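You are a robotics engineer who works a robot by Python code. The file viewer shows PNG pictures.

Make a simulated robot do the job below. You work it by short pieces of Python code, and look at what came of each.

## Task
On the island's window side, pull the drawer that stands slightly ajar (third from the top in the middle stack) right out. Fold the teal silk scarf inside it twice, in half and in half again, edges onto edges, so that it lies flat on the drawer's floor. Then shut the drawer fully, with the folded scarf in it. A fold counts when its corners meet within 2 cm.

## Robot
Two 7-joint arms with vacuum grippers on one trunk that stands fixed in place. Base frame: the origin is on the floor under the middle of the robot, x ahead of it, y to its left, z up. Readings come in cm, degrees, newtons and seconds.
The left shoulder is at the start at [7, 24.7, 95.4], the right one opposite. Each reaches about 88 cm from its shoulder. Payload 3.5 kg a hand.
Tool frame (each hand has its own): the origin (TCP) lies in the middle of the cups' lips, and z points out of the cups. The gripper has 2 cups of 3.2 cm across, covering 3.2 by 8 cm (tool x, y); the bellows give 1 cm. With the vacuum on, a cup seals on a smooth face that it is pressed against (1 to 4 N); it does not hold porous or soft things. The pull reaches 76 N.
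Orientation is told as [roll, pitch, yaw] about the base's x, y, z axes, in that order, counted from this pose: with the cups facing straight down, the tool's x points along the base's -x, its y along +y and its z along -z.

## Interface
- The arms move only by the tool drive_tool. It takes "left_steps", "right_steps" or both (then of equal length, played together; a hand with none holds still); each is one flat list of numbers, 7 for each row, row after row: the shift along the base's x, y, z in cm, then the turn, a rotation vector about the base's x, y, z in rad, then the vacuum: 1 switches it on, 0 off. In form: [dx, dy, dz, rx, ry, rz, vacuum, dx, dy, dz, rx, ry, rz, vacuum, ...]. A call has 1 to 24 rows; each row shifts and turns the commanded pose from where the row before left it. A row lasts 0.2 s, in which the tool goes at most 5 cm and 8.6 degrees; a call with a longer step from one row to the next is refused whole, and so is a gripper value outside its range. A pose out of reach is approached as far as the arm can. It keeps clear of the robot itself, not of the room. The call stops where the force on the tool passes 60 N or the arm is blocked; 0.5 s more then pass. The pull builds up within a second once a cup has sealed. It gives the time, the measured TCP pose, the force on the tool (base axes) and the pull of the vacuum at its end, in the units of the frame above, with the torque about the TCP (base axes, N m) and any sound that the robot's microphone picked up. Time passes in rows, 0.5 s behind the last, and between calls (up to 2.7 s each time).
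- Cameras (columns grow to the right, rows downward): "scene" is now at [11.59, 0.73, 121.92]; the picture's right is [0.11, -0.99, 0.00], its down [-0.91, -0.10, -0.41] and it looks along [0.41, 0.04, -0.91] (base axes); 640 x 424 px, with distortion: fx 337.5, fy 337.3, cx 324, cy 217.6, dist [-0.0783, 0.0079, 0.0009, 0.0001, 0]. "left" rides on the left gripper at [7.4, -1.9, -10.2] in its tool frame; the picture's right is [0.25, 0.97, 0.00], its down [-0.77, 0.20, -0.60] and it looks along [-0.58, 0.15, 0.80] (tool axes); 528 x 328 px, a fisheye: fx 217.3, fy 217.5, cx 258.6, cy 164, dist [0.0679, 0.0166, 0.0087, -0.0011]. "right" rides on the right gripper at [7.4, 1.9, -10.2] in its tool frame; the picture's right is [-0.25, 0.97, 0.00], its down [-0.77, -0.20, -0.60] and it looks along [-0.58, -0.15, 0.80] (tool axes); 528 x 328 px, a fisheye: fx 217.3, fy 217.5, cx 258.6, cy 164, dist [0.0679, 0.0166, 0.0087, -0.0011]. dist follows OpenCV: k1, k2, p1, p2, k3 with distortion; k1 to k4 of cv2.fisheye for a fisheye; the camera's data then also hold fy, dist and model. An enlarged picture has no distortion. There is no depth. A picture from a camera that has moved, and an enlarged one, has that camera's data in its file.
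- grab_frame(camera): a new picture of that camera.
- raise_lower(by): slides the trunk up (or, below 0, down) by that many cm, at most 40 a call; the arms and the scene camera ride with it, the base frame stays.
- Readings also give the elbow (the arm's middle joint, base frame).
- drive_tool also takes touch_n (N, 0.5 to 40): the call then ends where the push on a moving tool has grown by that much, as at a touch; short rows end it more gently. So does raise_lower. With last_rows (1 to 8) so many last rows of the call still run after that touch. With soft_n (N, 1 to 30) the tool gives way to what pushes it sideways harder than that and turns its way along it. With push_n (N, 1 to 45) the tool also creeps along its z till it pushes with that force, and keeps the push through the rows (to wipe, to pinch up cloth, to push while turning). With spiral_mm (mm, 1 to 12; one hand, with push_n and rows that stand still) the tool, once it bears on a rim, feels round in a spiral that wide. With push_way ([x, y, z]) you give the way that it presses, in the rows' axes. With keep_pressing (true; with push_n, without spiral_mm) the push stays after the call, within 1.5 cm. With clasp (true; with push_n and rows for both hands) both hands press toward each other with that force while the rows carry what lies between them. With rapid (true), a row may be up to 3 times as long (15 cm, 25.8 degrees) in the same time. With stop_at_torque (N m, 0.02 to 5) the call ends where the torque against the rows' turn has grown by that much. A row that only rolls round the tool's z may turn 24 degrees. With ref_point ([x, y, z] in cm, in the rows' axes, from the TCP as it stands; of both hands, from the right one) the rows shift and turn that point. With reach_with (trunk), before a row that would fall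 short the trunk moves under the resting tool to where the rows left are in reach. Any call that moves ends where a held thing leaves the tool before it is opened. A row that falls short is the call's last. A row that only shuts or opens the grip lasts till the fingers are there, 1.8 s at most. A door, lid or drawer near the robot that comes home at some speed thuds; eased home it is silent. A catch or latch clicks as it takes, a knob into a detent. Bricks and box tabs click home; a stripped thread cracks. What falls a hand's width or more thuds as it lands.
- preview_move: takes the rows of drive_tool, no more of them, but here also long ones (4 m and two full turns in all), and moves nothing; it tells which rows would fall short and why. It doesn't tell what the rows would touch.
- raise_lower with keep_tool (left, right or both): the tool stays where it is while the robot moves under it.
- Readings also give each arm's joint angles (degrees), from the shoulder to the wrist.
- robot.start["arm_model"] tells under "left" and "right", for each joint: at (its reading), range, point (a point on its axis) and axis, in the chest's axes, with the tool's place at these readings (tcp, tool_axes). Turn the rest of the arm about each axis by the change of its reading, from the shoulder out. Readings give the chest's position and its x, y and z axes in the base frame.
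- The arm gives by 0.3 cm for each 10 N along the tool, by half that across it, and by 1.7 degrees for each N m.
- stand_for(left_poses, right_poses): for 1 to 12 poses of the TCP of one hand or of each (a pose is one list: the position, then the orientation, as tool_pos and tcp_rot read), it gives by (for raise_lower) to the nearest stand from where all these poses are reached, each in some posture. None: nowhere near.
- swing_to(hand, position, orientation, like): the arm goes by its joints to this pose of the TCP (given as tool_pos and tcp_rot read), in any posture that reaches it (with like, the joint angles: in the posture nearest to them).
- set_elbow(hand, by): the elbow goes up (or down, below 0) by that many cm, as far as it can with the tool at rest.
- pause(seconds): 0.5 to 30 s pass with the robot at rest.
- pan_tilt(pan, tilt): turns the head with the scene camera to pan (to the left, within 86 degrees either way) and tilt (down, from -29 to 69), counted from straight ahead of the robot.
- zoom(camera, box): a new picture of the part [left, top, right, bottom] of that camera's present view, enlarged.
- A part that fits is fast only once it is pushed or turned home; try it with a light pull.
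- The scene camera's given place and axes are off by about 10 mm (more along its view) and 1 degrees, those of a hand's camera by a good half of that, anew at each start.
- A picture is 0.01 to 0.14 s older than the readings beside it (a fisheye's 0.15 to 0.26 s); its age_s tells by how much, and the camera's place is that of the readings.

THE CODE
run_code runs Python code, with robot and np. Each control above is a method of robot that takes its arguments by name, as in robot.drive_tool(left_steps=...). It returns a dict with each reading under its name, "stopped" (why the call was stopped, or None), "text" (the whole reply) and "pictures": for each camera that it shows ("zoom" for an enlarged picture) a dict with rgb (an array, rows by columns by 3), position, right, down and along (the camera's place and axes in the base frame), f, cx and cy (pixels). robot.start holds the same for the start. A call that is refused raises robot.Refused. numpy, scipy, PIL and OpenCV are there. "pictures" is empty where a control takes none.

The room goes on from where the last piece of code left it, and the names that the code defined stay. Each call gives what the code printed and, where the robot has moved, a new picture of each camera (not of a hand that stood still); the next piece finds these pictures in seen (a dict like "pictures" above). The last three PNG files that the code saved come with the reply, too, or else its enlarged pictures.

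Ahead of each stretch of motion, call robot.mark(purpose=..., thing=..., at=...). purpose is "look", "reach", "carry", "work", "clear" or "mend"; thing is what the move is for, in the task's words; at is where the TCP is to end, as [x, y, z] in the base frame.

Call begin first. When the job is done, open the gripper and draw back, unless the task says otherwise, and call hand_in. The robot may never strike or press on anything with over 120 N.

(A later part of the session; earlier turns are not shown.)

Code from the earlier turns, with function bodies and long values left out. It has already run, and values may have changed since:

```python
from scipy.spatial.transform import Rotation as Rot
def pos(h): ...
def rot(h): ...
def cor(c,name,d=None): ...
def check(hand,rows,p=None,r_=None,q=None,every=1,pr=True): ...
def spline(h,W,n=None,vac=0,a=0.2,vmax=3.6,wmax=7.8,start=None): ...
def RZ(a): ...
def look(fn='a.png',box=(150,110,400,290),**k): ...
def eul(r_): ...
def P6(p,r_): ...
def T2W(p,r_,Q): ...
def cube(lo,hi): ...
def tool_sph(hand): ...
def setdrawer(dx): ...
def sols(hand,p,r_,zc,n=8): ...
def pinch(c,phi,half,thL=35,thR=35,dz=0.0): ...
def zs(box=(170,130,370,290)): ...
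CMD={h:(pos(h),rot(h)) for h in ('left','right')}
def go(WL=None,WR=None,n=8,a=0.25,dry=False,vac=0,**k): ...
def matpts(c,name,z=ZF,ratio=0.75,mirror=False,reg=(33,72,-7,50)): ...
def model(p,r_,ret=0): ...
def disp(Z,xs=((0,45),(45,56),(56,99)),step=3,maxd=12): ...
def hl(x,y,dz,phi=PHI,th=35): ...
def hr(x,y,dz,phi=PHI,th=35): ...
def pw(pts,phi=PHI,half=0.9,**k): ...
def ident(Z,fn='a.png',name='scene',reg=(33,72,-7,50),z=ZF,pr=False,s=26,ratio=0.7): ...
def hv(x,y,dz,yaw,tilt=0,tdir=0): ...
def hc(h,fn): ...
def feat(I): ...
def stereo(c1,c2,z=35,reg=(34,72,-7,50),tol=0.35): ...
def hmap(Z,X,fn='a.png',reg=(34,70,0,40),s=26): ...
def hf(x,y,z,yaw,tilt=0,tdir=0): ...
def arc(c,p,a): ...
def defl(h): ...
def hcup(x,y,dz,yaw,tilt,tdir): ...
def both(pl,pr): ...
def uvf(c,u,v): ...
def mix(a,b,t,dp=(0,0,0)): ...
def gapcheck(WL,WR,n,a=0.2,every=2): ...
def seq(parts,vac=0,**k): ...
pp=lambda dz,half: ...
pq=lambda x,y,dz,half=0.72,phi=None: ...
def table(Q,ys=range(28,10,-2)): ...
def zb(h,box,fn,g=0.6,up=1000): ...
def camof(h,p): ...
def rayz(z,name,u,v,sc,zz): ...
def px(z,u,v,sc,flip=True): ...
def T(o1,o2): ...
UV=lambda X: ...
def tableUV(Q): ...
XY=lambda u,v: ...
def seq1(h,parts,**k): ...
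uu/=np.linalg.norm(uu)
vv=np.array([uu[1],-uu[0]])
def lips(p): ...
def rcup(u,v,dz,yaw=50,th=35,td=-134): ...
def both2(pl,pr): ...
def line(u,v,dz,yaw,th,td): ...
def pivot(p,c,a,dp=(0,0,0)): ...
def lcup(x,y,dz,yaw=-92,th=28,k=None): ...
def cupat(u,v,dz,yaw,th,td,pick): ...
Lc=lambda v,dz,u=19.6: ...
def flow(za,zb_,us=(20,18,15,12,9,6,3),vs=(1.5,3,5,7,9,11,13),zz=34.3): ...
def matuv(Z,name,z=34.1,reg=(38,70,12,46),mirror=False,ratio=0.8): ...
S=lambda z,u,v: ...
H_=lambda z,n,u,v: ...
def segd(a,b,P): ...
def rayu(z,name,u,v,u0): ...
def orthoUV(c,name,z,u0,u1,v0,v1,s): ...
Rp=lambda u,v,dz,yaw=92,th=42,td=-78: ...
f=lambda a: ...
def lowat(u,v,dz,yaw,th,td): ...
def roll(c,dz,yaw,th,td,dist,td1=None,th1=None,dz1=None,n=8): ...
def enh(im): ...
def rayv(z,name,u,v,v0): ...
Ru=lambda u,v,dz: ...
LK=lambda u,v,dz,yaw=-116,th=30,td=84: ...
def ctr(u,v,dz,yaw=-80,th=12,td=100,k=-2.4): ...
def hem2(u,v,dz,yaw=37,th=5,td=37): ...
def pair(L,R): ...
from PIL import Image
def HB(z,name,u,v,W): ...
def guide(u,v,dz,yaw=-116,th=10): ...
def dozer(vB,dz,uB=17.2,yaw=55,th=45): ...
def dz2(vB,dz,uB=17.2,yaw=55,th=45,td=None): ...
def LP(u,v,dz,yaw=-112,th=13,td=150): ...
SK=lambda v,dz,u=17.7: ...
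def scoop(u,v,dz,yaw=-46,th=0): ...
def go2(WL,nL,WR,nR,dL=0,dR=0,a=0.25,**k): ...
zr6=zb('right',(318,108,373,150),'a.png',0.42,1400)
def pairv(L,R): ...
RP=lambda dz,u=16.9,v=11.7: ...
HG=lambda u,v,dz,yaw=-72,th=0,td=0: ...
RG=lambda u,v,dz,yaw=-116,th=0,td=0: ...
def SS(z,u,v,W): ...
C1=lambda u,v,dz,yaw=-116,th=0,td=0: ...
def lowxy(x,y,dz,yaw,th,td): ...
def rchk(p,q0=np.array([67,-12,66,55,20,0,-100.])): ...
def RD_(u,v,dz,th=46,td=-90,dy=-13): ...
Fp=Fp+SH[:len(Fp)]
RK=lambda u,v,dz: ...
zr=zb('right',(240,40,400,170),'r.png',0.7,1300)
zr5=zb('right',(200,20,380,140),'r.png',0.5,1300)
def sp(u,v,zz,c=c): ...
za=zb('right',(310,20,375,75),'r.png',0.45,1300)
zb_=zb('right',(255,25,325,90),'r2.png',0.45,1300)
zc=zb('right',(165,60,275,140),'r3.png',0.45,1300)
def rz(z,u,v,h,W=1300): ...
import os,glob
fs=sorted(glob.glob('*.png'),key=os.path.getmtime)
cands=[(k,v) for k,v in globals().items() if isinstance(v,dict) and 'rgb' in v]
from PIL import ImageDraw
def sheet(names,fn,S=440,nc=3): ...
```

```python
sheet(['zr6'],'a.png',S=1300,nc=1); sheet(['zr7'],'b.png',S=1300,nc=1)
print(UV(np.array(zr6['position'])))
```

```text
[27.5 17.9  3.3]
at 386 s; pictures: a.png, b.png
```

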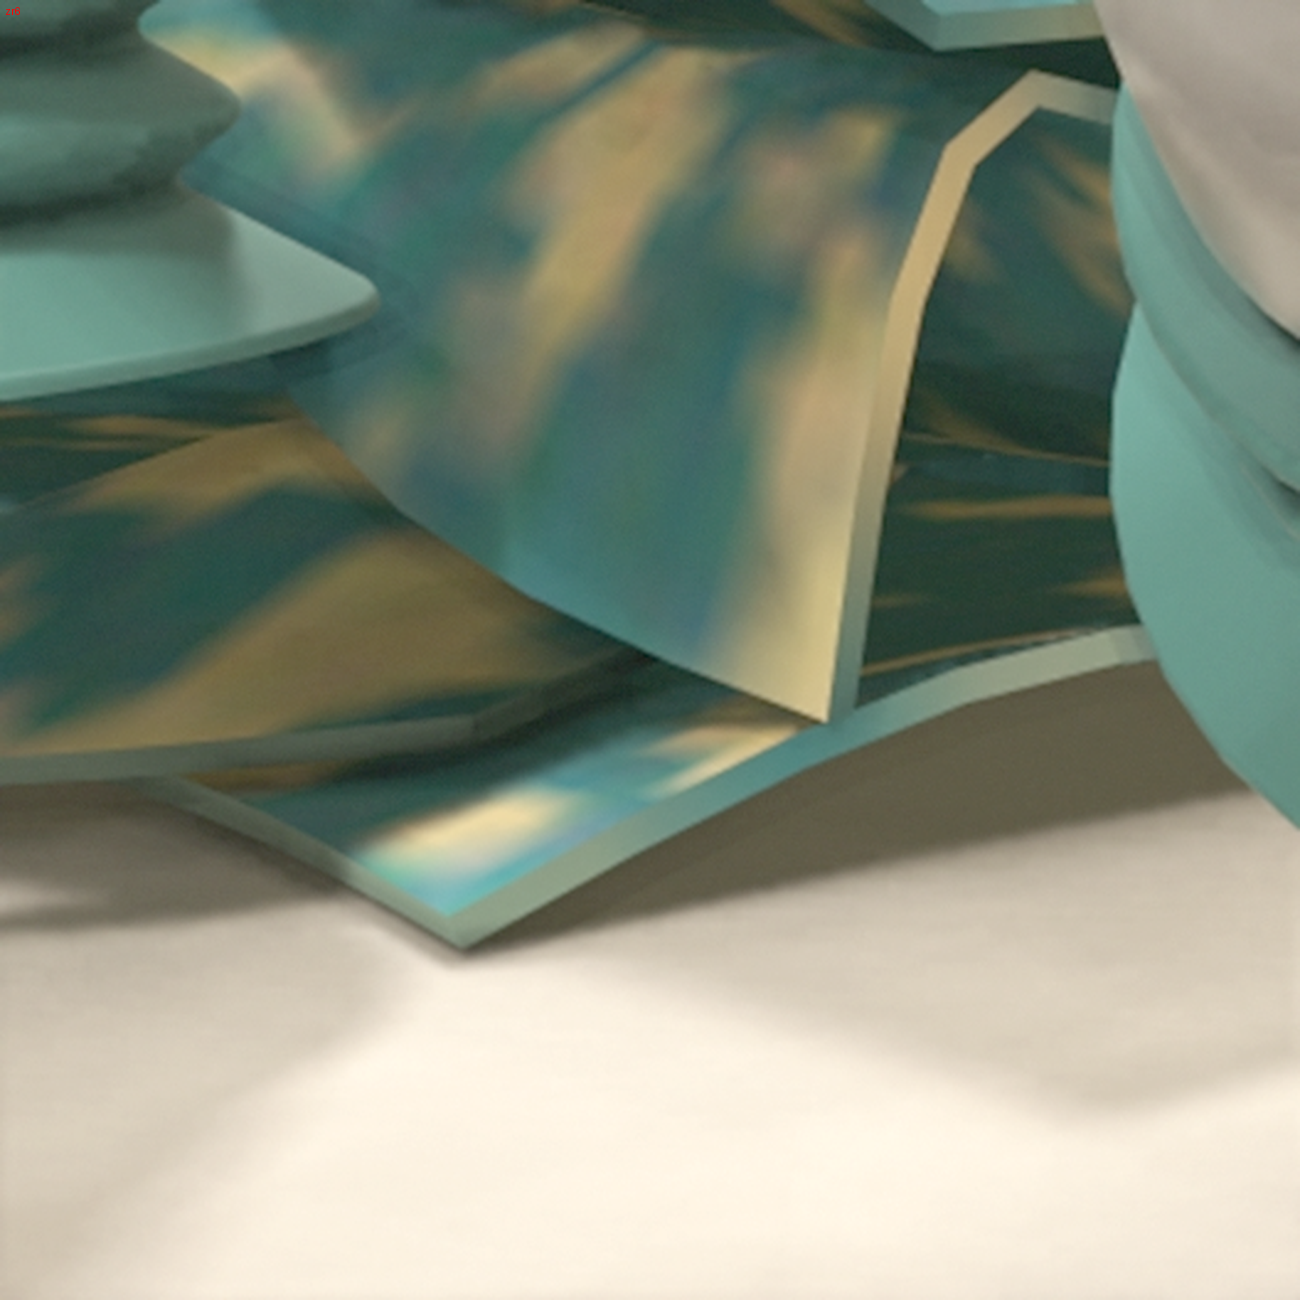

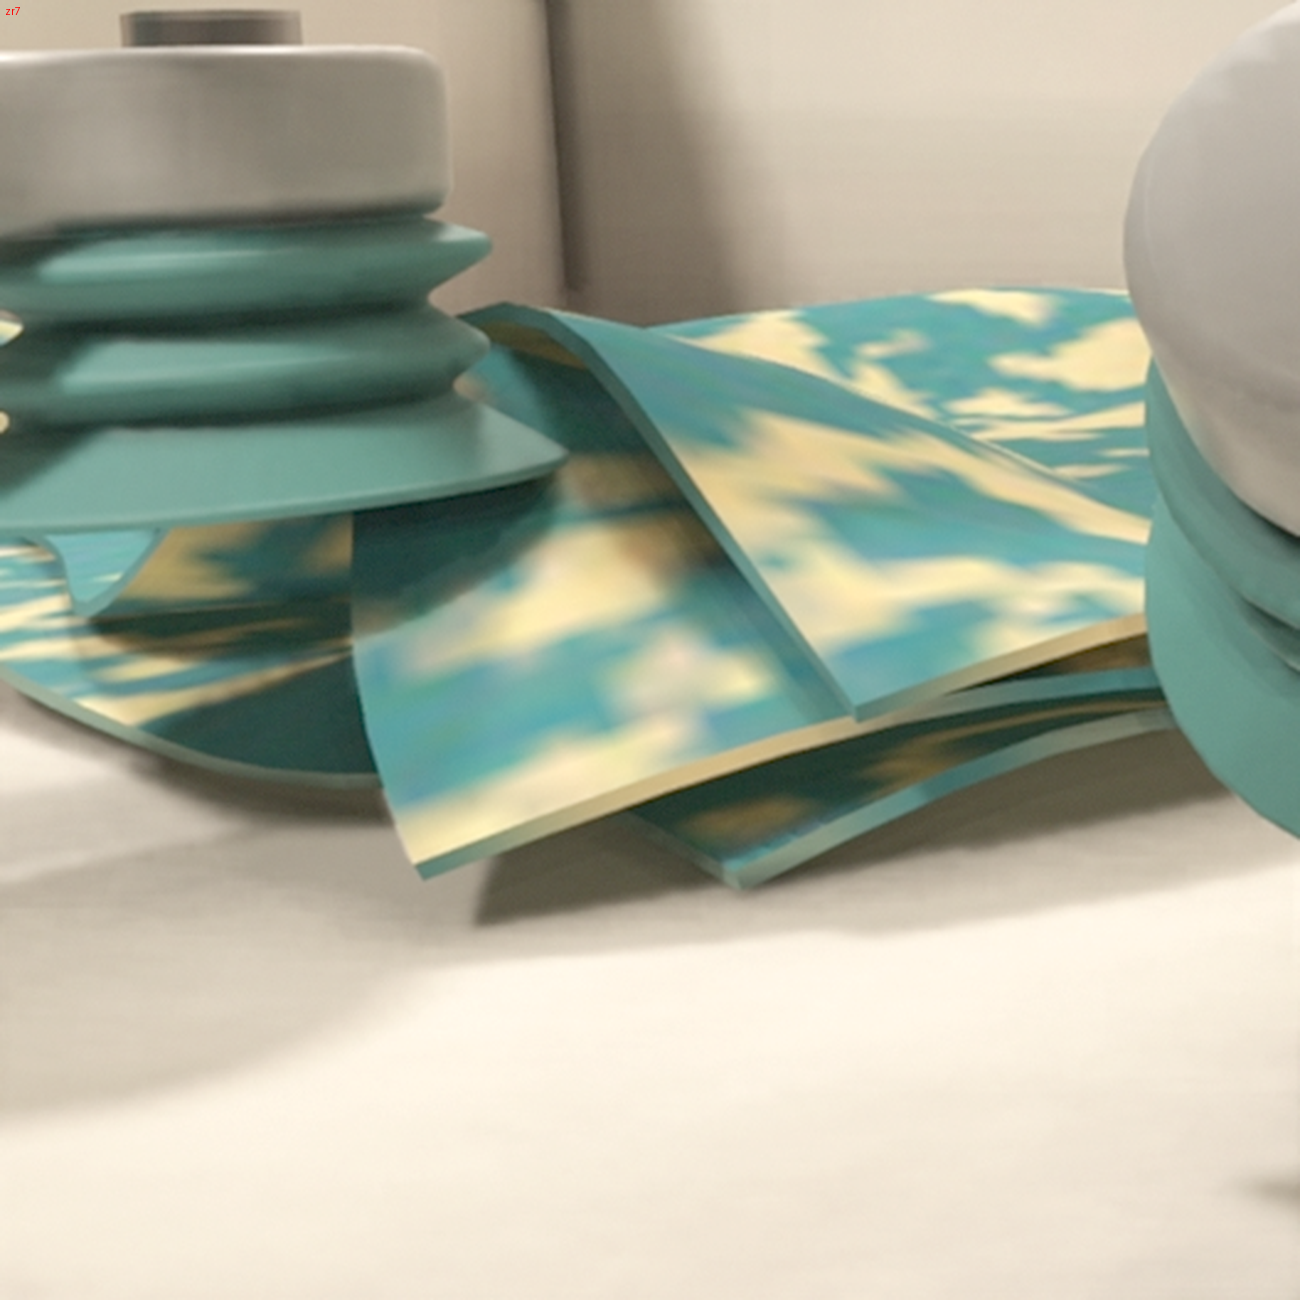

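```python
tl=rayz(zr6,'right',460,930,1300/528,33.38)
def rel(u,v,h,z=zr6): 
    X=rayz(z,'right',u,v,1300/528,33.3+h); return np.round([(X-tl)[:2]@uu,(X-tl)[:2]@vv,h],2)
print(UV(tl))
for h in (0.3,0.45,0.6,0.75): print('BL tip',rel(475,725,h),'side',rel(650,655,h),'hem',rel(240,750,h),rel(0,768,h))
for h in (0.1,0.2,0.3): print('TL hem',rel(140,785,h))
for h in (0.3,0.5,0.7): print('TL side',rel(830,740,h),rel(1130,640,h))
```

```text
[12.4 12.4  0.1]
BL tip [-1.82 -0.72  0.3 ] side [-2.4  -1.58  0.3 ] hem [-2.16 -0.04  0.3 ] [-2.61  0.6   0.3 ]
BL tip [-1.18 -0.5   0.45] side [-1.73 -1.32  0.45] hem [-1.5   0.15  0.45] [-1.93  0.77  0.45]
BL tip [-0.53 -0.27  0.6 ] side [-1.06 -1.06  0.6 ] hem [-0.84  0.35  0.6 ] [-1.25  0.94  0.6 ]
BL tip [ 0.11 -0.05  0.75] side [-0.4  -0.8   0.75] hem [-0.18  0.55  0.75] [-0.58  1.12  0.75]
TL hem [-2.79  0.11  0.1 ]
TL hem [-2.36  0.23  0.2 ]
TL hem [-1.92  0.35  0.3 ]
TL side [-0.53 -1.45  0.3 ] [-1.07 -2.86  0.3 ]
TL side [ 0.26 -1.11  0.5 ] [-0.25 -2.45  0.5 ]
TL side [ 1.05 -0.77  0.7 ] [ 0.57 -2.03  0.7 ]
at 386 s; pictures: none, as the robot has not moved
```

```python
zrA=robot.zoom(camera='right',box=[190,20,390,160])['pictures']['zoom']
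zrB=robot.zoom(camera='right',box=[270,40,420,160])['pictures']['zoom']
zsA=robot.zoom(camera='scene',box=[225,135,295,205])['pictures']['zoom']
Q=np.vstack([stereo(cor(z,'right'),cor(zsA,'scene'),z=34.1) for z in (zrA,zrB,zr5)])
W_=np.array([[(X[:2]-Fp[:2])@uu,(X[:2]-Fp[:2])@vv,X[2]-33.3] for X in Q]); print(len(W_))
print('u\\v',' '.join('%4d'%v for v in range(2,16)))
for u0 in range(19,4,-1):
    print('%3d'%u0,' '.join(('%4.1f'%np.median(W_[m,2]) if m.sum()>0 else '   .') for m in [(abs(W_[:,0]-u0)<.5)&(abs(W_[:,1]-v0)<.5) for v0 in range(2,16)]))
zd=zb('right',(215,60,275,110),'r.png',0.4,1300)
```

```text
1371
u\v    2    3    4    5    6    7    8    9   10   11   12   13   14   15
 19    .    .  2.7    .    .    .    .    .    .    .    .    .    .    .
 18    .    .  1.1  1.1  0.9    .    .    .    .    .    .  0.8    .  0.2
 17    .  3.7    .  0.8  0.8  0.7    .    .    .    .  0.8  0.8  0.3  0.3
 16    .  0.8  0.8  0.7  0.7  0.7    .  1.8    .    .    .  0.9    .  0.5
 15    .  0.5  0.6  0.6  0.6  0.6  0.6  0.7  0.7  0.7  0.9  1.0  0.8    .
 14  0.4  0.5  0.5  0.5  0.5  0.6    .  0.6  0.7  0.8  1.0    .  0.9  0.8
 13  0.3    .  0.4  0.5    .    .    .    .  0.6    .  1.0  1.2  1.2  1.1
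 12  0.3  0.3    .    .    .    .    .    .  0.6  0.8  0.8  1.0    .    .
 11    .  1.6    .    .  0.8    .    .  0.5  0.5  0.6  0.7    .    .    .
 10    .    .    .    .    .    .  0.4  0.5  0.5  0.6  0.6  0.8  0.9    .
  9    .    .    .    .    .    .  0.5  0.5  0.5  0.5  0.6  0.7    .  0.3
  8    .    .    .    .    . -0.6  0.5  0.5  0.5  0.6  0.6  0.8    .  0.3
  7    .    .    .    .    .  0.5  0.5  0.5  0.6  0.6  0.6    .    .  0.3
  6    .    .    .    .    .    .  0.6  0.6  0.6  0.7  0.6  0.5  0.8    .
  5    .    .    .    .    .  0.5  0.6  0.7    .  0.7  0.6  0.7    .    .
at 386 s; pictures: r.png
```

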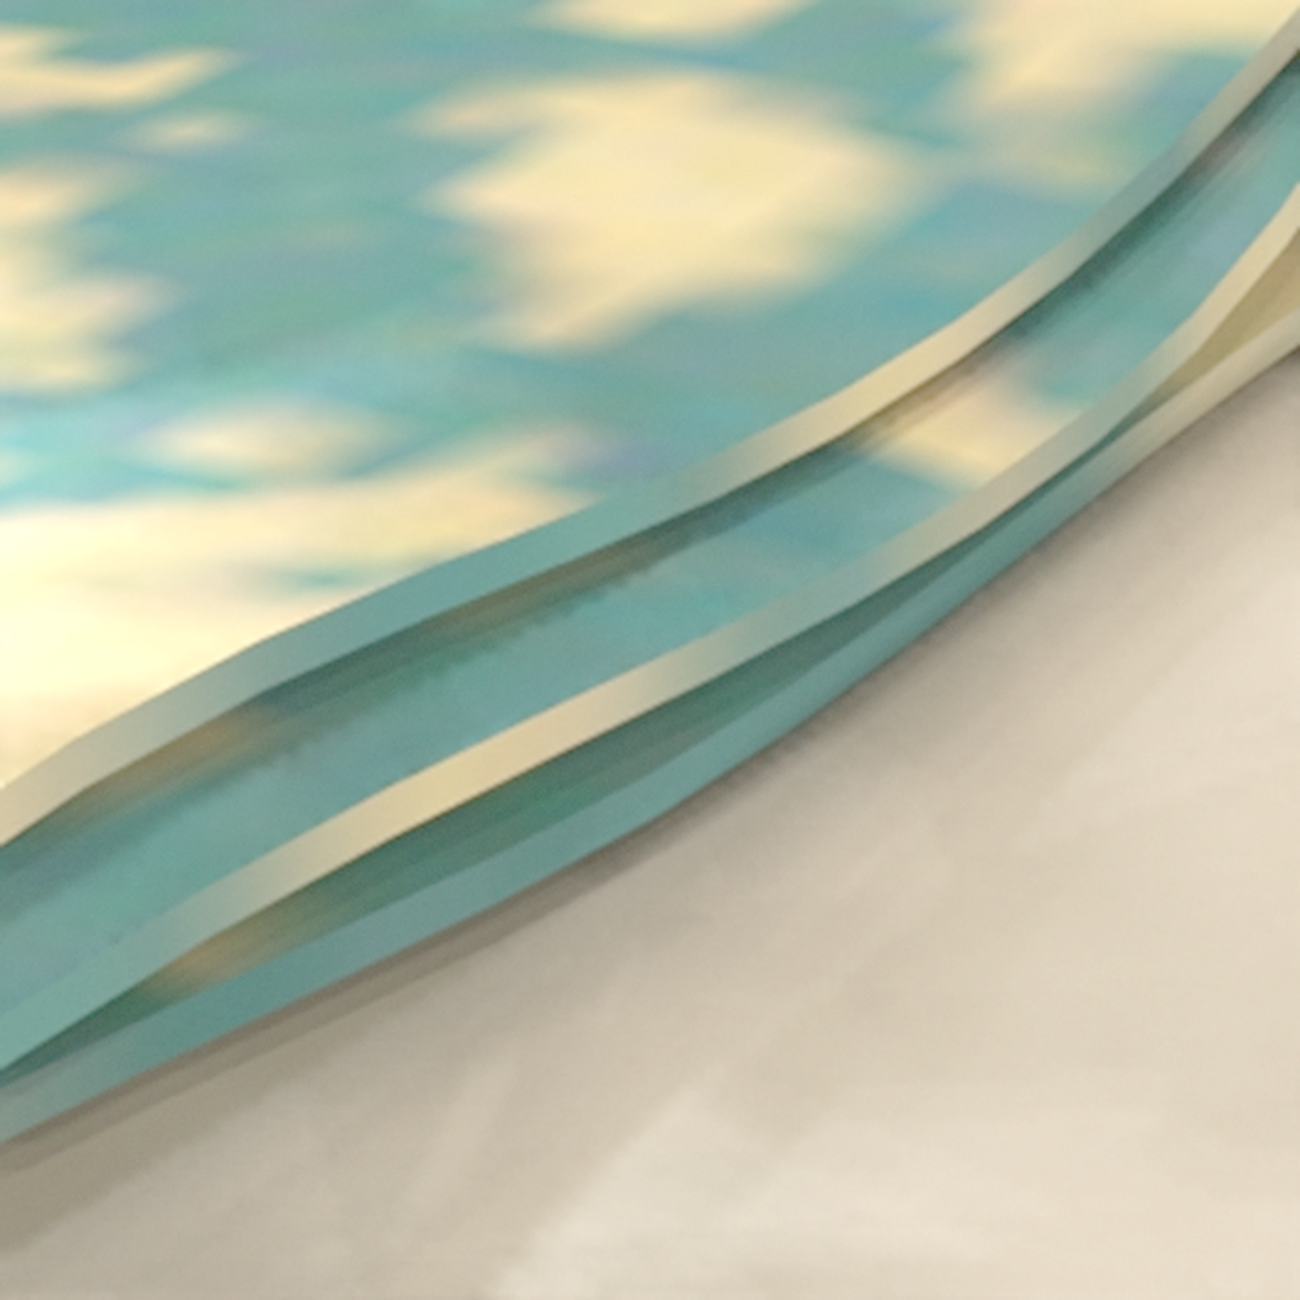

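```python
sheet(['zV1','zV2','zV3','zV4','zR6b','zR6c','zR8b','zR8c','zR9b'],'a.png')
sheet(['zR9c','zR9d','zR11','zR12','zR13','zR14','zR14b','z_','c3'],'b.png')
```

```text
at 386 s; pictures: a.png, b.png
```

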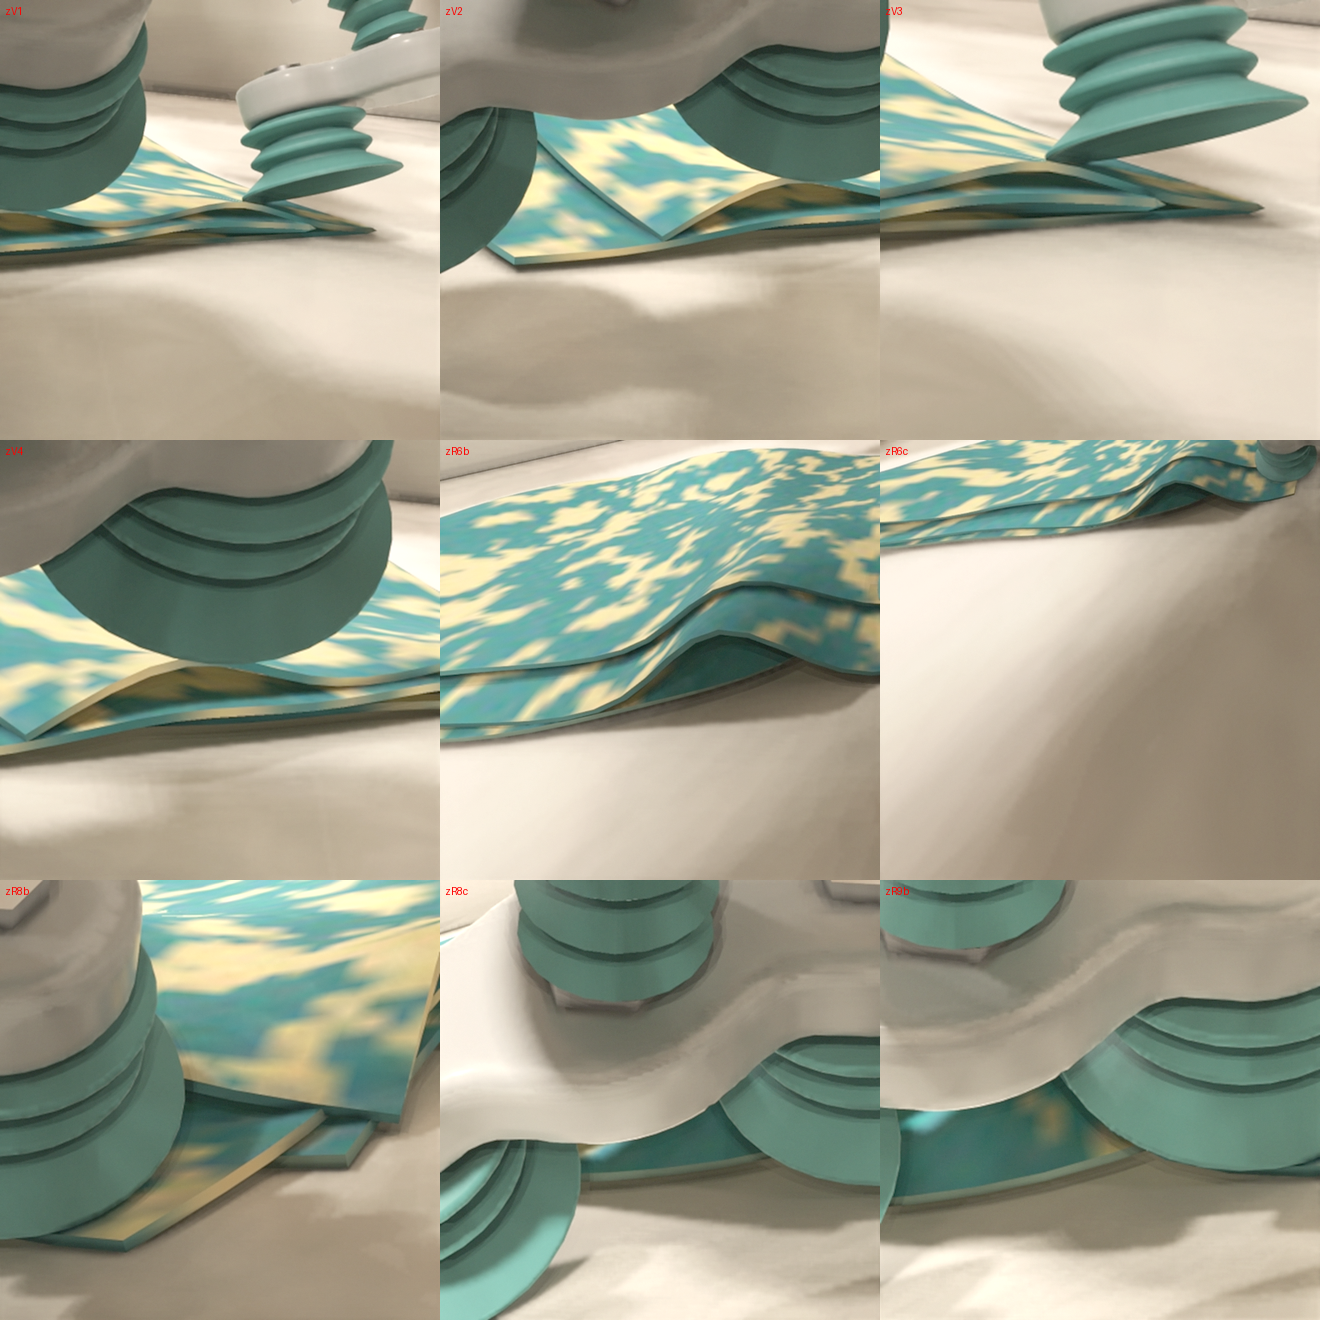

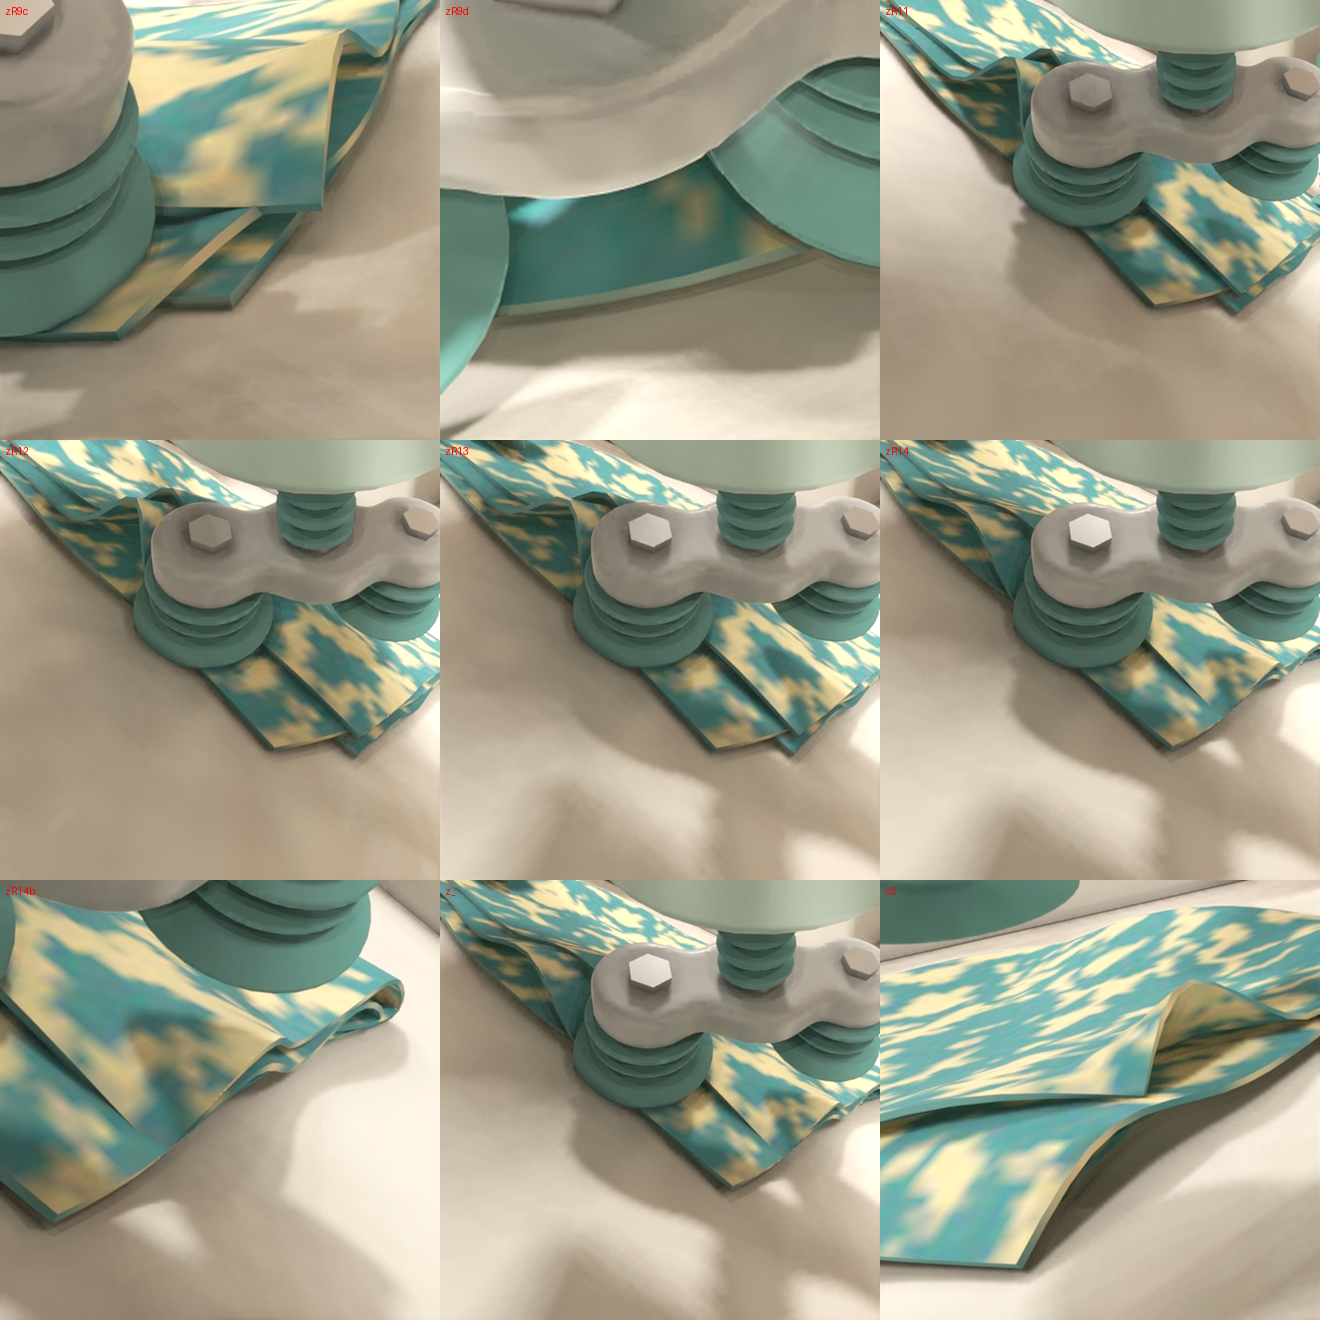

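```python
for yaw,th,td in [(50,35,-134),(54,38,-134),(56,42,-134),(60,40,-128),(58,22,-128),(62,16,-124)]:
    P=rcup(16.8,15.25,-0.25,yaw,th,td); print(yaw,th,td,[UV(l) for l in lips(P)],'cam',UV(camof('right',P))); pair(CMD['left'],P)
```

```text
50 35 -134 [array([16.8, 15.2, -0.1]), array([21.6, 14.8,  0. ])] cam [18.2 25.8  4.9]
gap 10.3 (11, 0) L (4.0, 'h2', 13) [  89.   30.   43.   77.   44.   -9. -155.] 0.0 R (5.9, 'wallR', 10) [ 69.  -4.  72.  65.  31.  23. -82.] 0.0
54 38 -134 [array([16.8, 15.2, -0.2]), array([21.5, 14.5,  0.3])] cam [18.7 25.9  4.4]
gap 10.4 (11, 0) L (4.0, 'h2', 13) [  89.   30.   43.   77.   44.   -9. -155.] 0.0 R (5.0, 'wallR', 10) [ 69.  -3.  71.  67.  27.  25. -87.] 0.0
56 42 -134 [array([16.8, 15.2, -0.1]), array([21.5, 14.5,  0.4])] cam [19.  26.2  3.7]
gap 10.4 (11, 0) L (4.0, 'h2', 13) [  89.   30.   43.   77.   44.   -9. -155.] 0.0 R (3.5, 'wallR', 10) [ 67.  -1.  70.  69.  21.  27. -92.] 0.0
60 40 -128 [array([16.8, 15.2, -0.2]), array([21.4, 14.1,  0.3])] cam [19.8 25.8  4. ]
gap 10.4 (11, 0) L (4.0, 'h2', 13) [  89.   30.   43.   77.   44.   -9. -155.] 0.0 R (4.2, 'wallR', 10) [ 69.  -1.  69.  67.  23.  20. -93.] 0.0
58 22 -128 [array([16.8, 15.2, -0.1]), array([21.5, 14.1,  0. ])] cam [19.3 24.1  7.2]
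gap 8.6 (11, 11) L (4.0, 'h2', 13) [  89.   30.   43.   77.   44.   -9. -155.] 0.0 R (9.5, 'cab', 17) [ 73. -15.  67.  48.  44.   5. -83.] 0.0
62 16 -124 [array([16.8, 15.2, -0.1]), array([21.4, 13.8, -0. ])] cam [19.8 23.1  8.1]
gap 7.8 (11, 11) L (4.0, 'h2', 13) [  89.   30.   43.   77.   44.   -9. -155.] 0.0 R (8.0, 'cab', 17) [ 73. -22.  62.  34.  49.  -6. -88.] 0.0
at 386 s; pictures: none, as the robot has not moved
```

```python
RC=lambda u,v,dz,th=38,yaw=54,td=-134: rcup(u,v,dz,yaw,th,td)
W=[rcup(16.8,14.6,2.2,70,42,-118),RC(16.8,15.5,1.1)]
rows=spline('right',W,n=9,a=0.25,vac=0,start=CMD['right'])
check('right',rows,p=CMD['right'][0],r_=CMD['right'][1],every=2)
print(np.degrees(np.linalg.norm(np.reshape(rows,(-1,7))[:,3:6],axis=1)).round(1))
p,r_=CMD['right']
for row in np.reshape(rows,(-1,7)):
    p=p+row[:3]; r_=Rot.from_rotvec(row[3:6])*r_; print([UV(l).tolist() for l in lips((p,r_))])
print(robot.preview_move(right_steps=list(rows))['text'])
```

```text
1 [58.91 18.91 37.02] err0.0 tool (4.8, 'cab', 8) arm (4.7, 'cab', 17) [  72.   -9.   64.   45.   18.  -20. -115.]
3 [58.   17.58 36.99] err0.0 tool (7.3, 'wallR', 8) arm (5.4, 'wallR', 13) [  72.   -4.   67.   57.   19.   -4. -109.]
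5 [57.18 16.25 36.9 ] err0.0 tool (7.5, 'wallR', 8) arm (5.6, 'wallR', 13) [  72.   -1.   69.   66.   21.   10. -100.]
7 [56.64 15.21 36.22] err0.0 tool (8.4, 'wallR', 8) arm (5.9, 'wallR', 10) [ 70.  -1.  72.  70.  26.  22. -91.]
9 [56.48 14.84 35.69] err0.0 tool (9.0, 'wallR', 8) arm (5.9, 'wallR', 10) [ 69.  -2.  73.  69.  29.  26. -86.]
[1.4 4.  5.9 6.  6.  6.  5.9 4.  1.3]
[[16.9, 11.9, 2.3], [20.2, 8.5, 2.8]]
[[16.9, 12.5, 2.3], [20.4, 9.3, 2.8]]
[[16.9, 13.3, 2.3], [20.7, 10.5, 2.8]]
[[16.8, 14.0, 2.3], [20.9, 11.6, 2.8]]
[[16.8, 14.5, 2.3], [21.1, 12.5, 2.8]]
[[16.8, 15.0, 2.1], [21.3, 13.4, 2.6]]
[[16.8, 15.3, 1.7], [21.4, 14.2, 2.1]]
[[16.8, 15.5, 1.3], [21.5, 14.7, 1.7]]
[[16.8, 15.5, 1.2], [21.5, 14.8, 1.6]]
every row is in reach
at 386 s; pictures: scene
```

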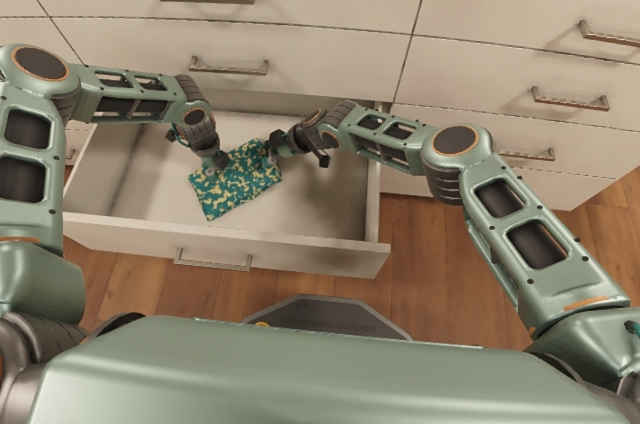

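```python
robot.mark(purpose='reach',thing='teal silk scarf',at=list(map(float,W[-1][0])))
r=go(None,W,n=9,a=0.25)
zr=zb('right',(230,70,380,170),'r.png',0.6,1300)
zr2=zb('right',(290,80,370,140),'r2.png',0.4,1300)
z46=zs((180,125,320,225))
Image.fromarray(z46['rgb']).resize((1400,1400*z46['rgb'].shape[0]//z46['rgb'].shape[1]),Image.LANCZOS).save('s.png')
```

```text
t 387.8 stopped None chest [0.03, -0.01, 80.41] []
  right [56.47, 14.81, 35.58] [-6.1, -38.0, 55.9] F [0.4, 0.1, -0.2] T [0.03, 0.02, 0.0] pull 0.0 q [68.1, -0.8, 74.3, 69.8, 28.7, 27.3, -88.0] el [39.82, -21.18, 66.63]
at 388 s; pictures: scene, right, r.png, r2.png, s.png
```

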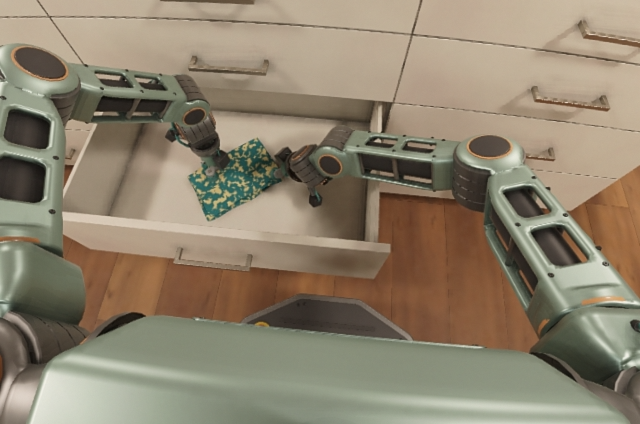

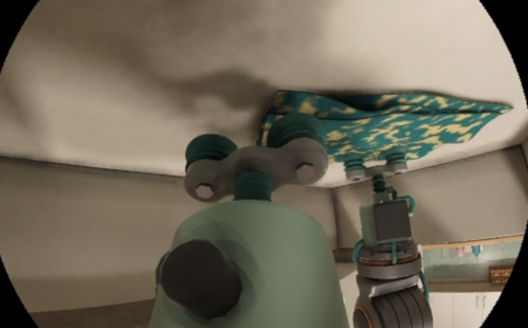

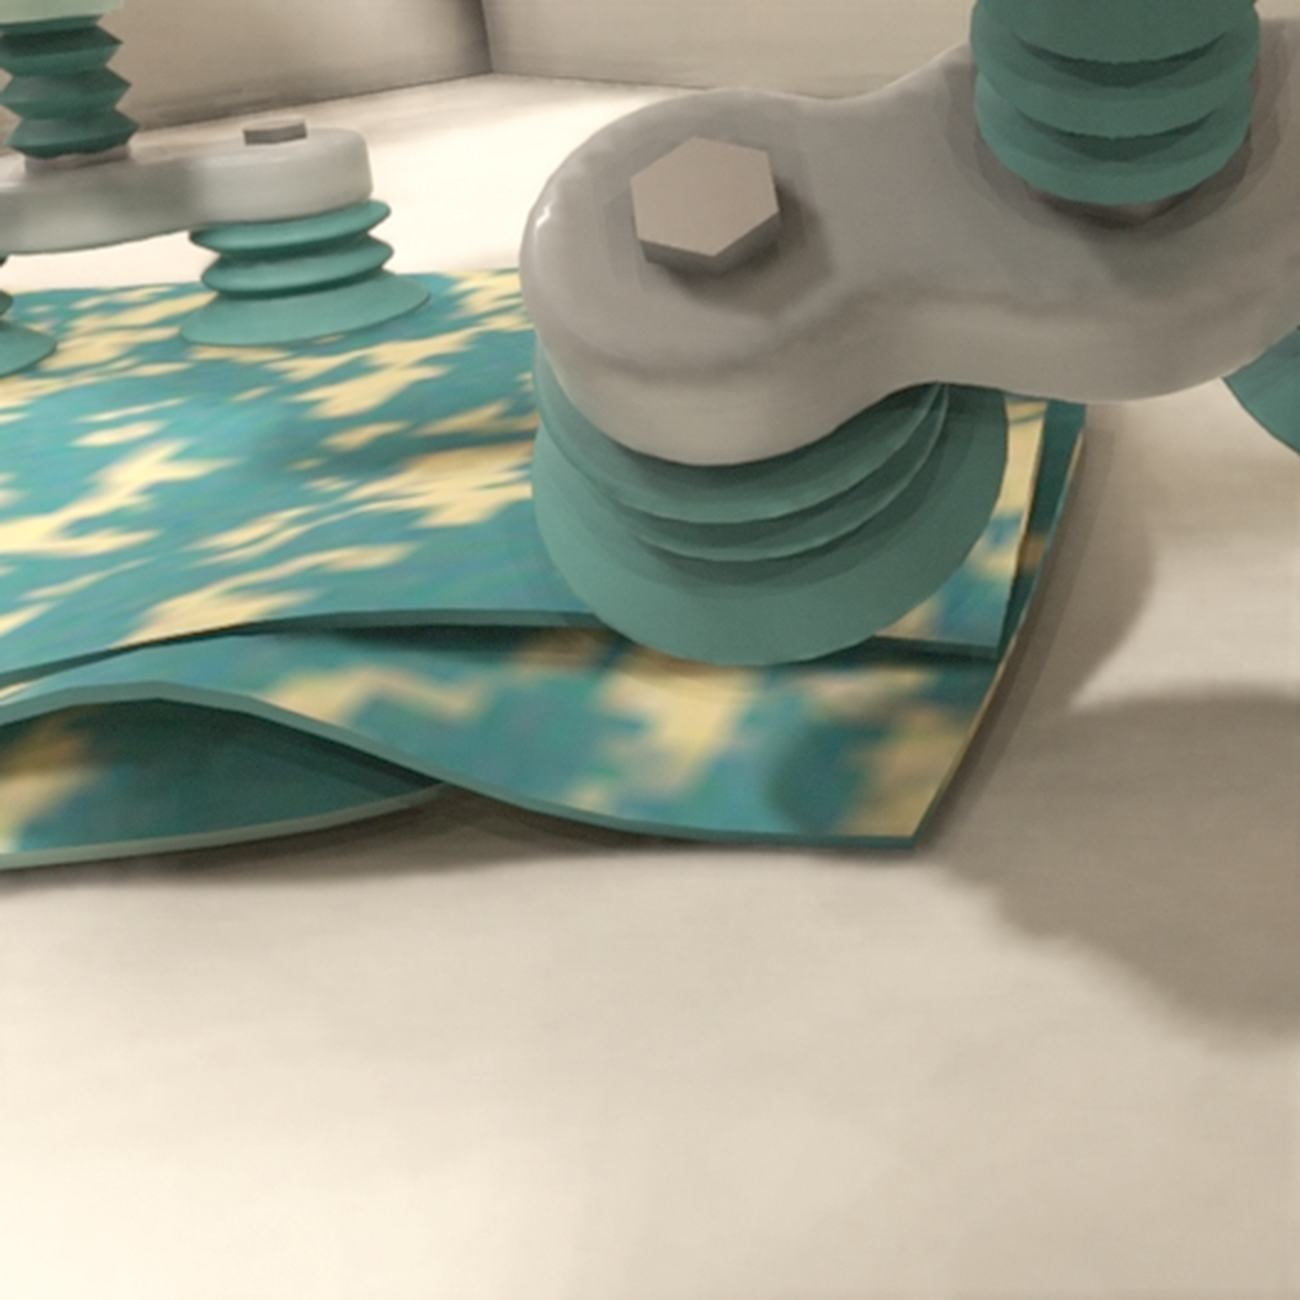

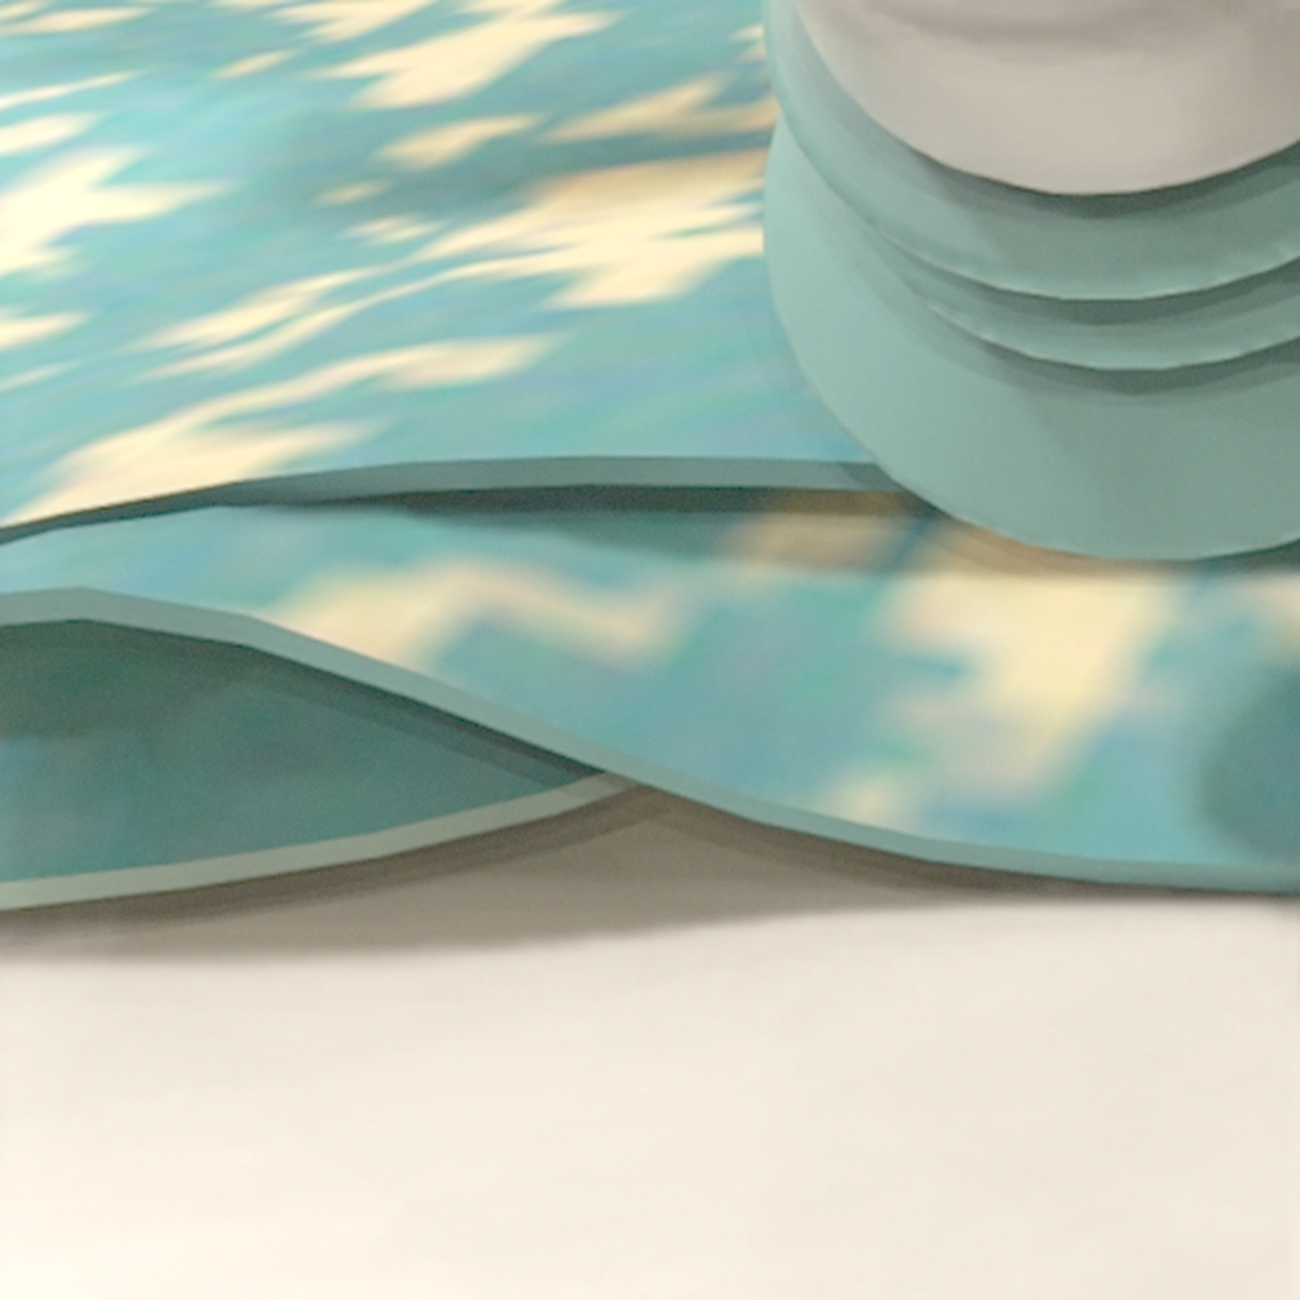

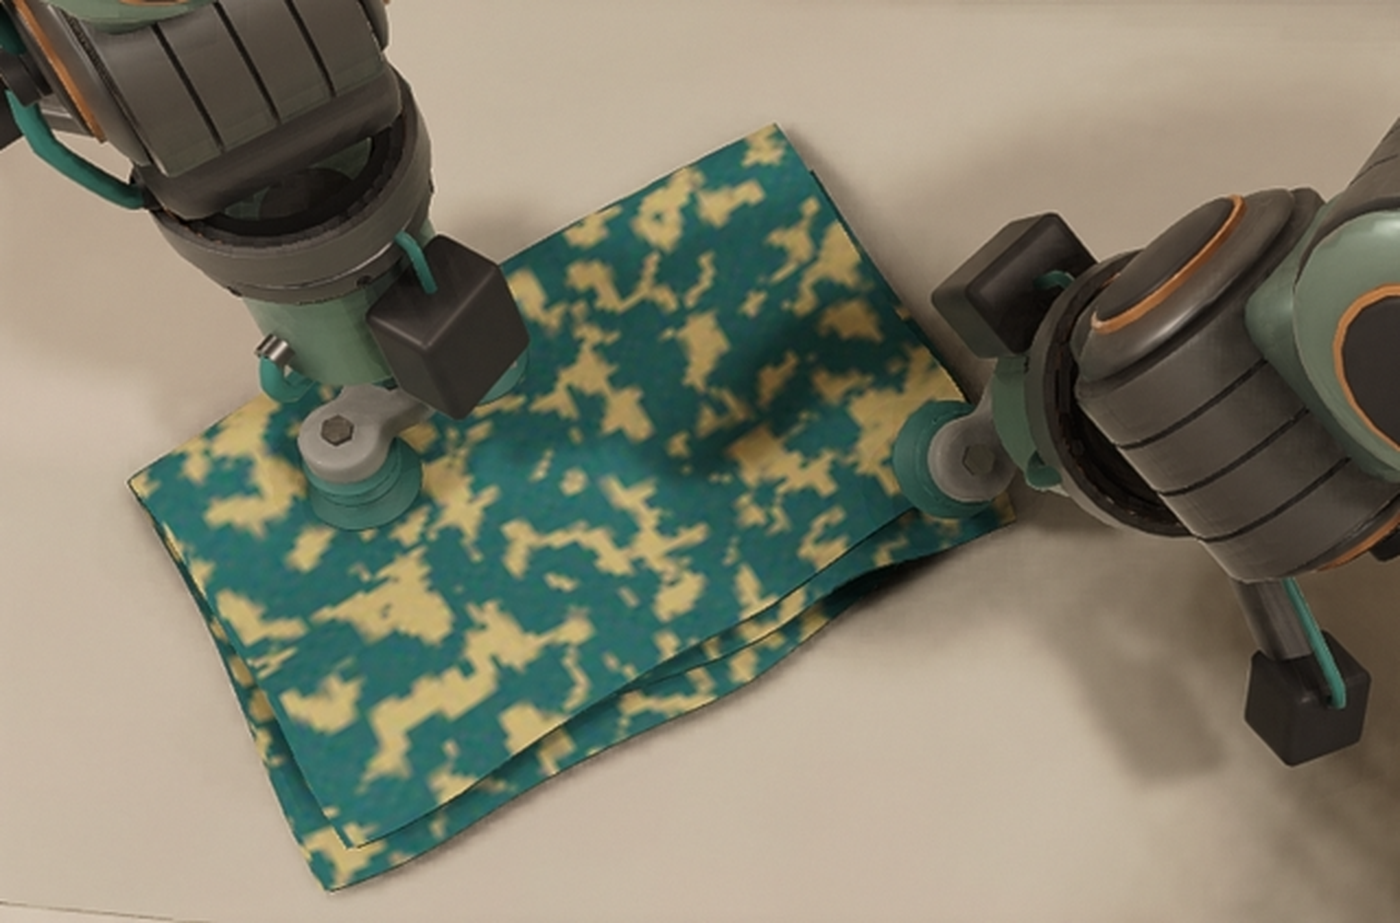

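```python
def rzz(z,u,v,h,W=1300):
    X=rayz(z,'right',u,v,W/z['rgb'].shape[1],33.3+h); return np.round([(X[:2]-Fp[:2])@uu,(X[:2]-Fp[:2])@vv],2).tolist()
print('BRtip',rzz(zr,914,842,0.12),'TRtip',rzz(zr,997,652,0.45))
for h in (0.15,0.3): print('BL hem',h,[rzz(zr2,u,v,h) for u,v in [(5,895),(200,873),(380,843),(540,803),(610,782)]])
print('BR hem',[rzz(zr,u,v,0.15) for u,v in [(620,825),(760,838)]])
print([UV(l) for l in lips((pos('right'),rot('right')))])
X,e=T(SS(z46,1015,518,1400),HB(zr,'right',914,840,1300)); print(UV(X),e)
```

```text
BRtip [17.62, 16.13] TRtip [18.17, 14.4]
BL hem 0.15 [[12.37, 15.43], [13.05, 15.4], [13.66, 15.31], [14.18, 15.14], [14.4, 15.04]]
BL hem 0.3 [[12.53, 15.68], [13.19, 15.65], [13.78, 15.56], [14.29, 15.39], [14.51, 15.29]]
BR hem [[15.71, 15.7], [16.65, 15.98]]
[array([16.8, 15.5,  1.1]), array([21.5, 14.8,  1.5])]
[17.6 15.7 -0.1] 0.03883826325248778
at 388 s; pictures: none, as the robot has not moved
```

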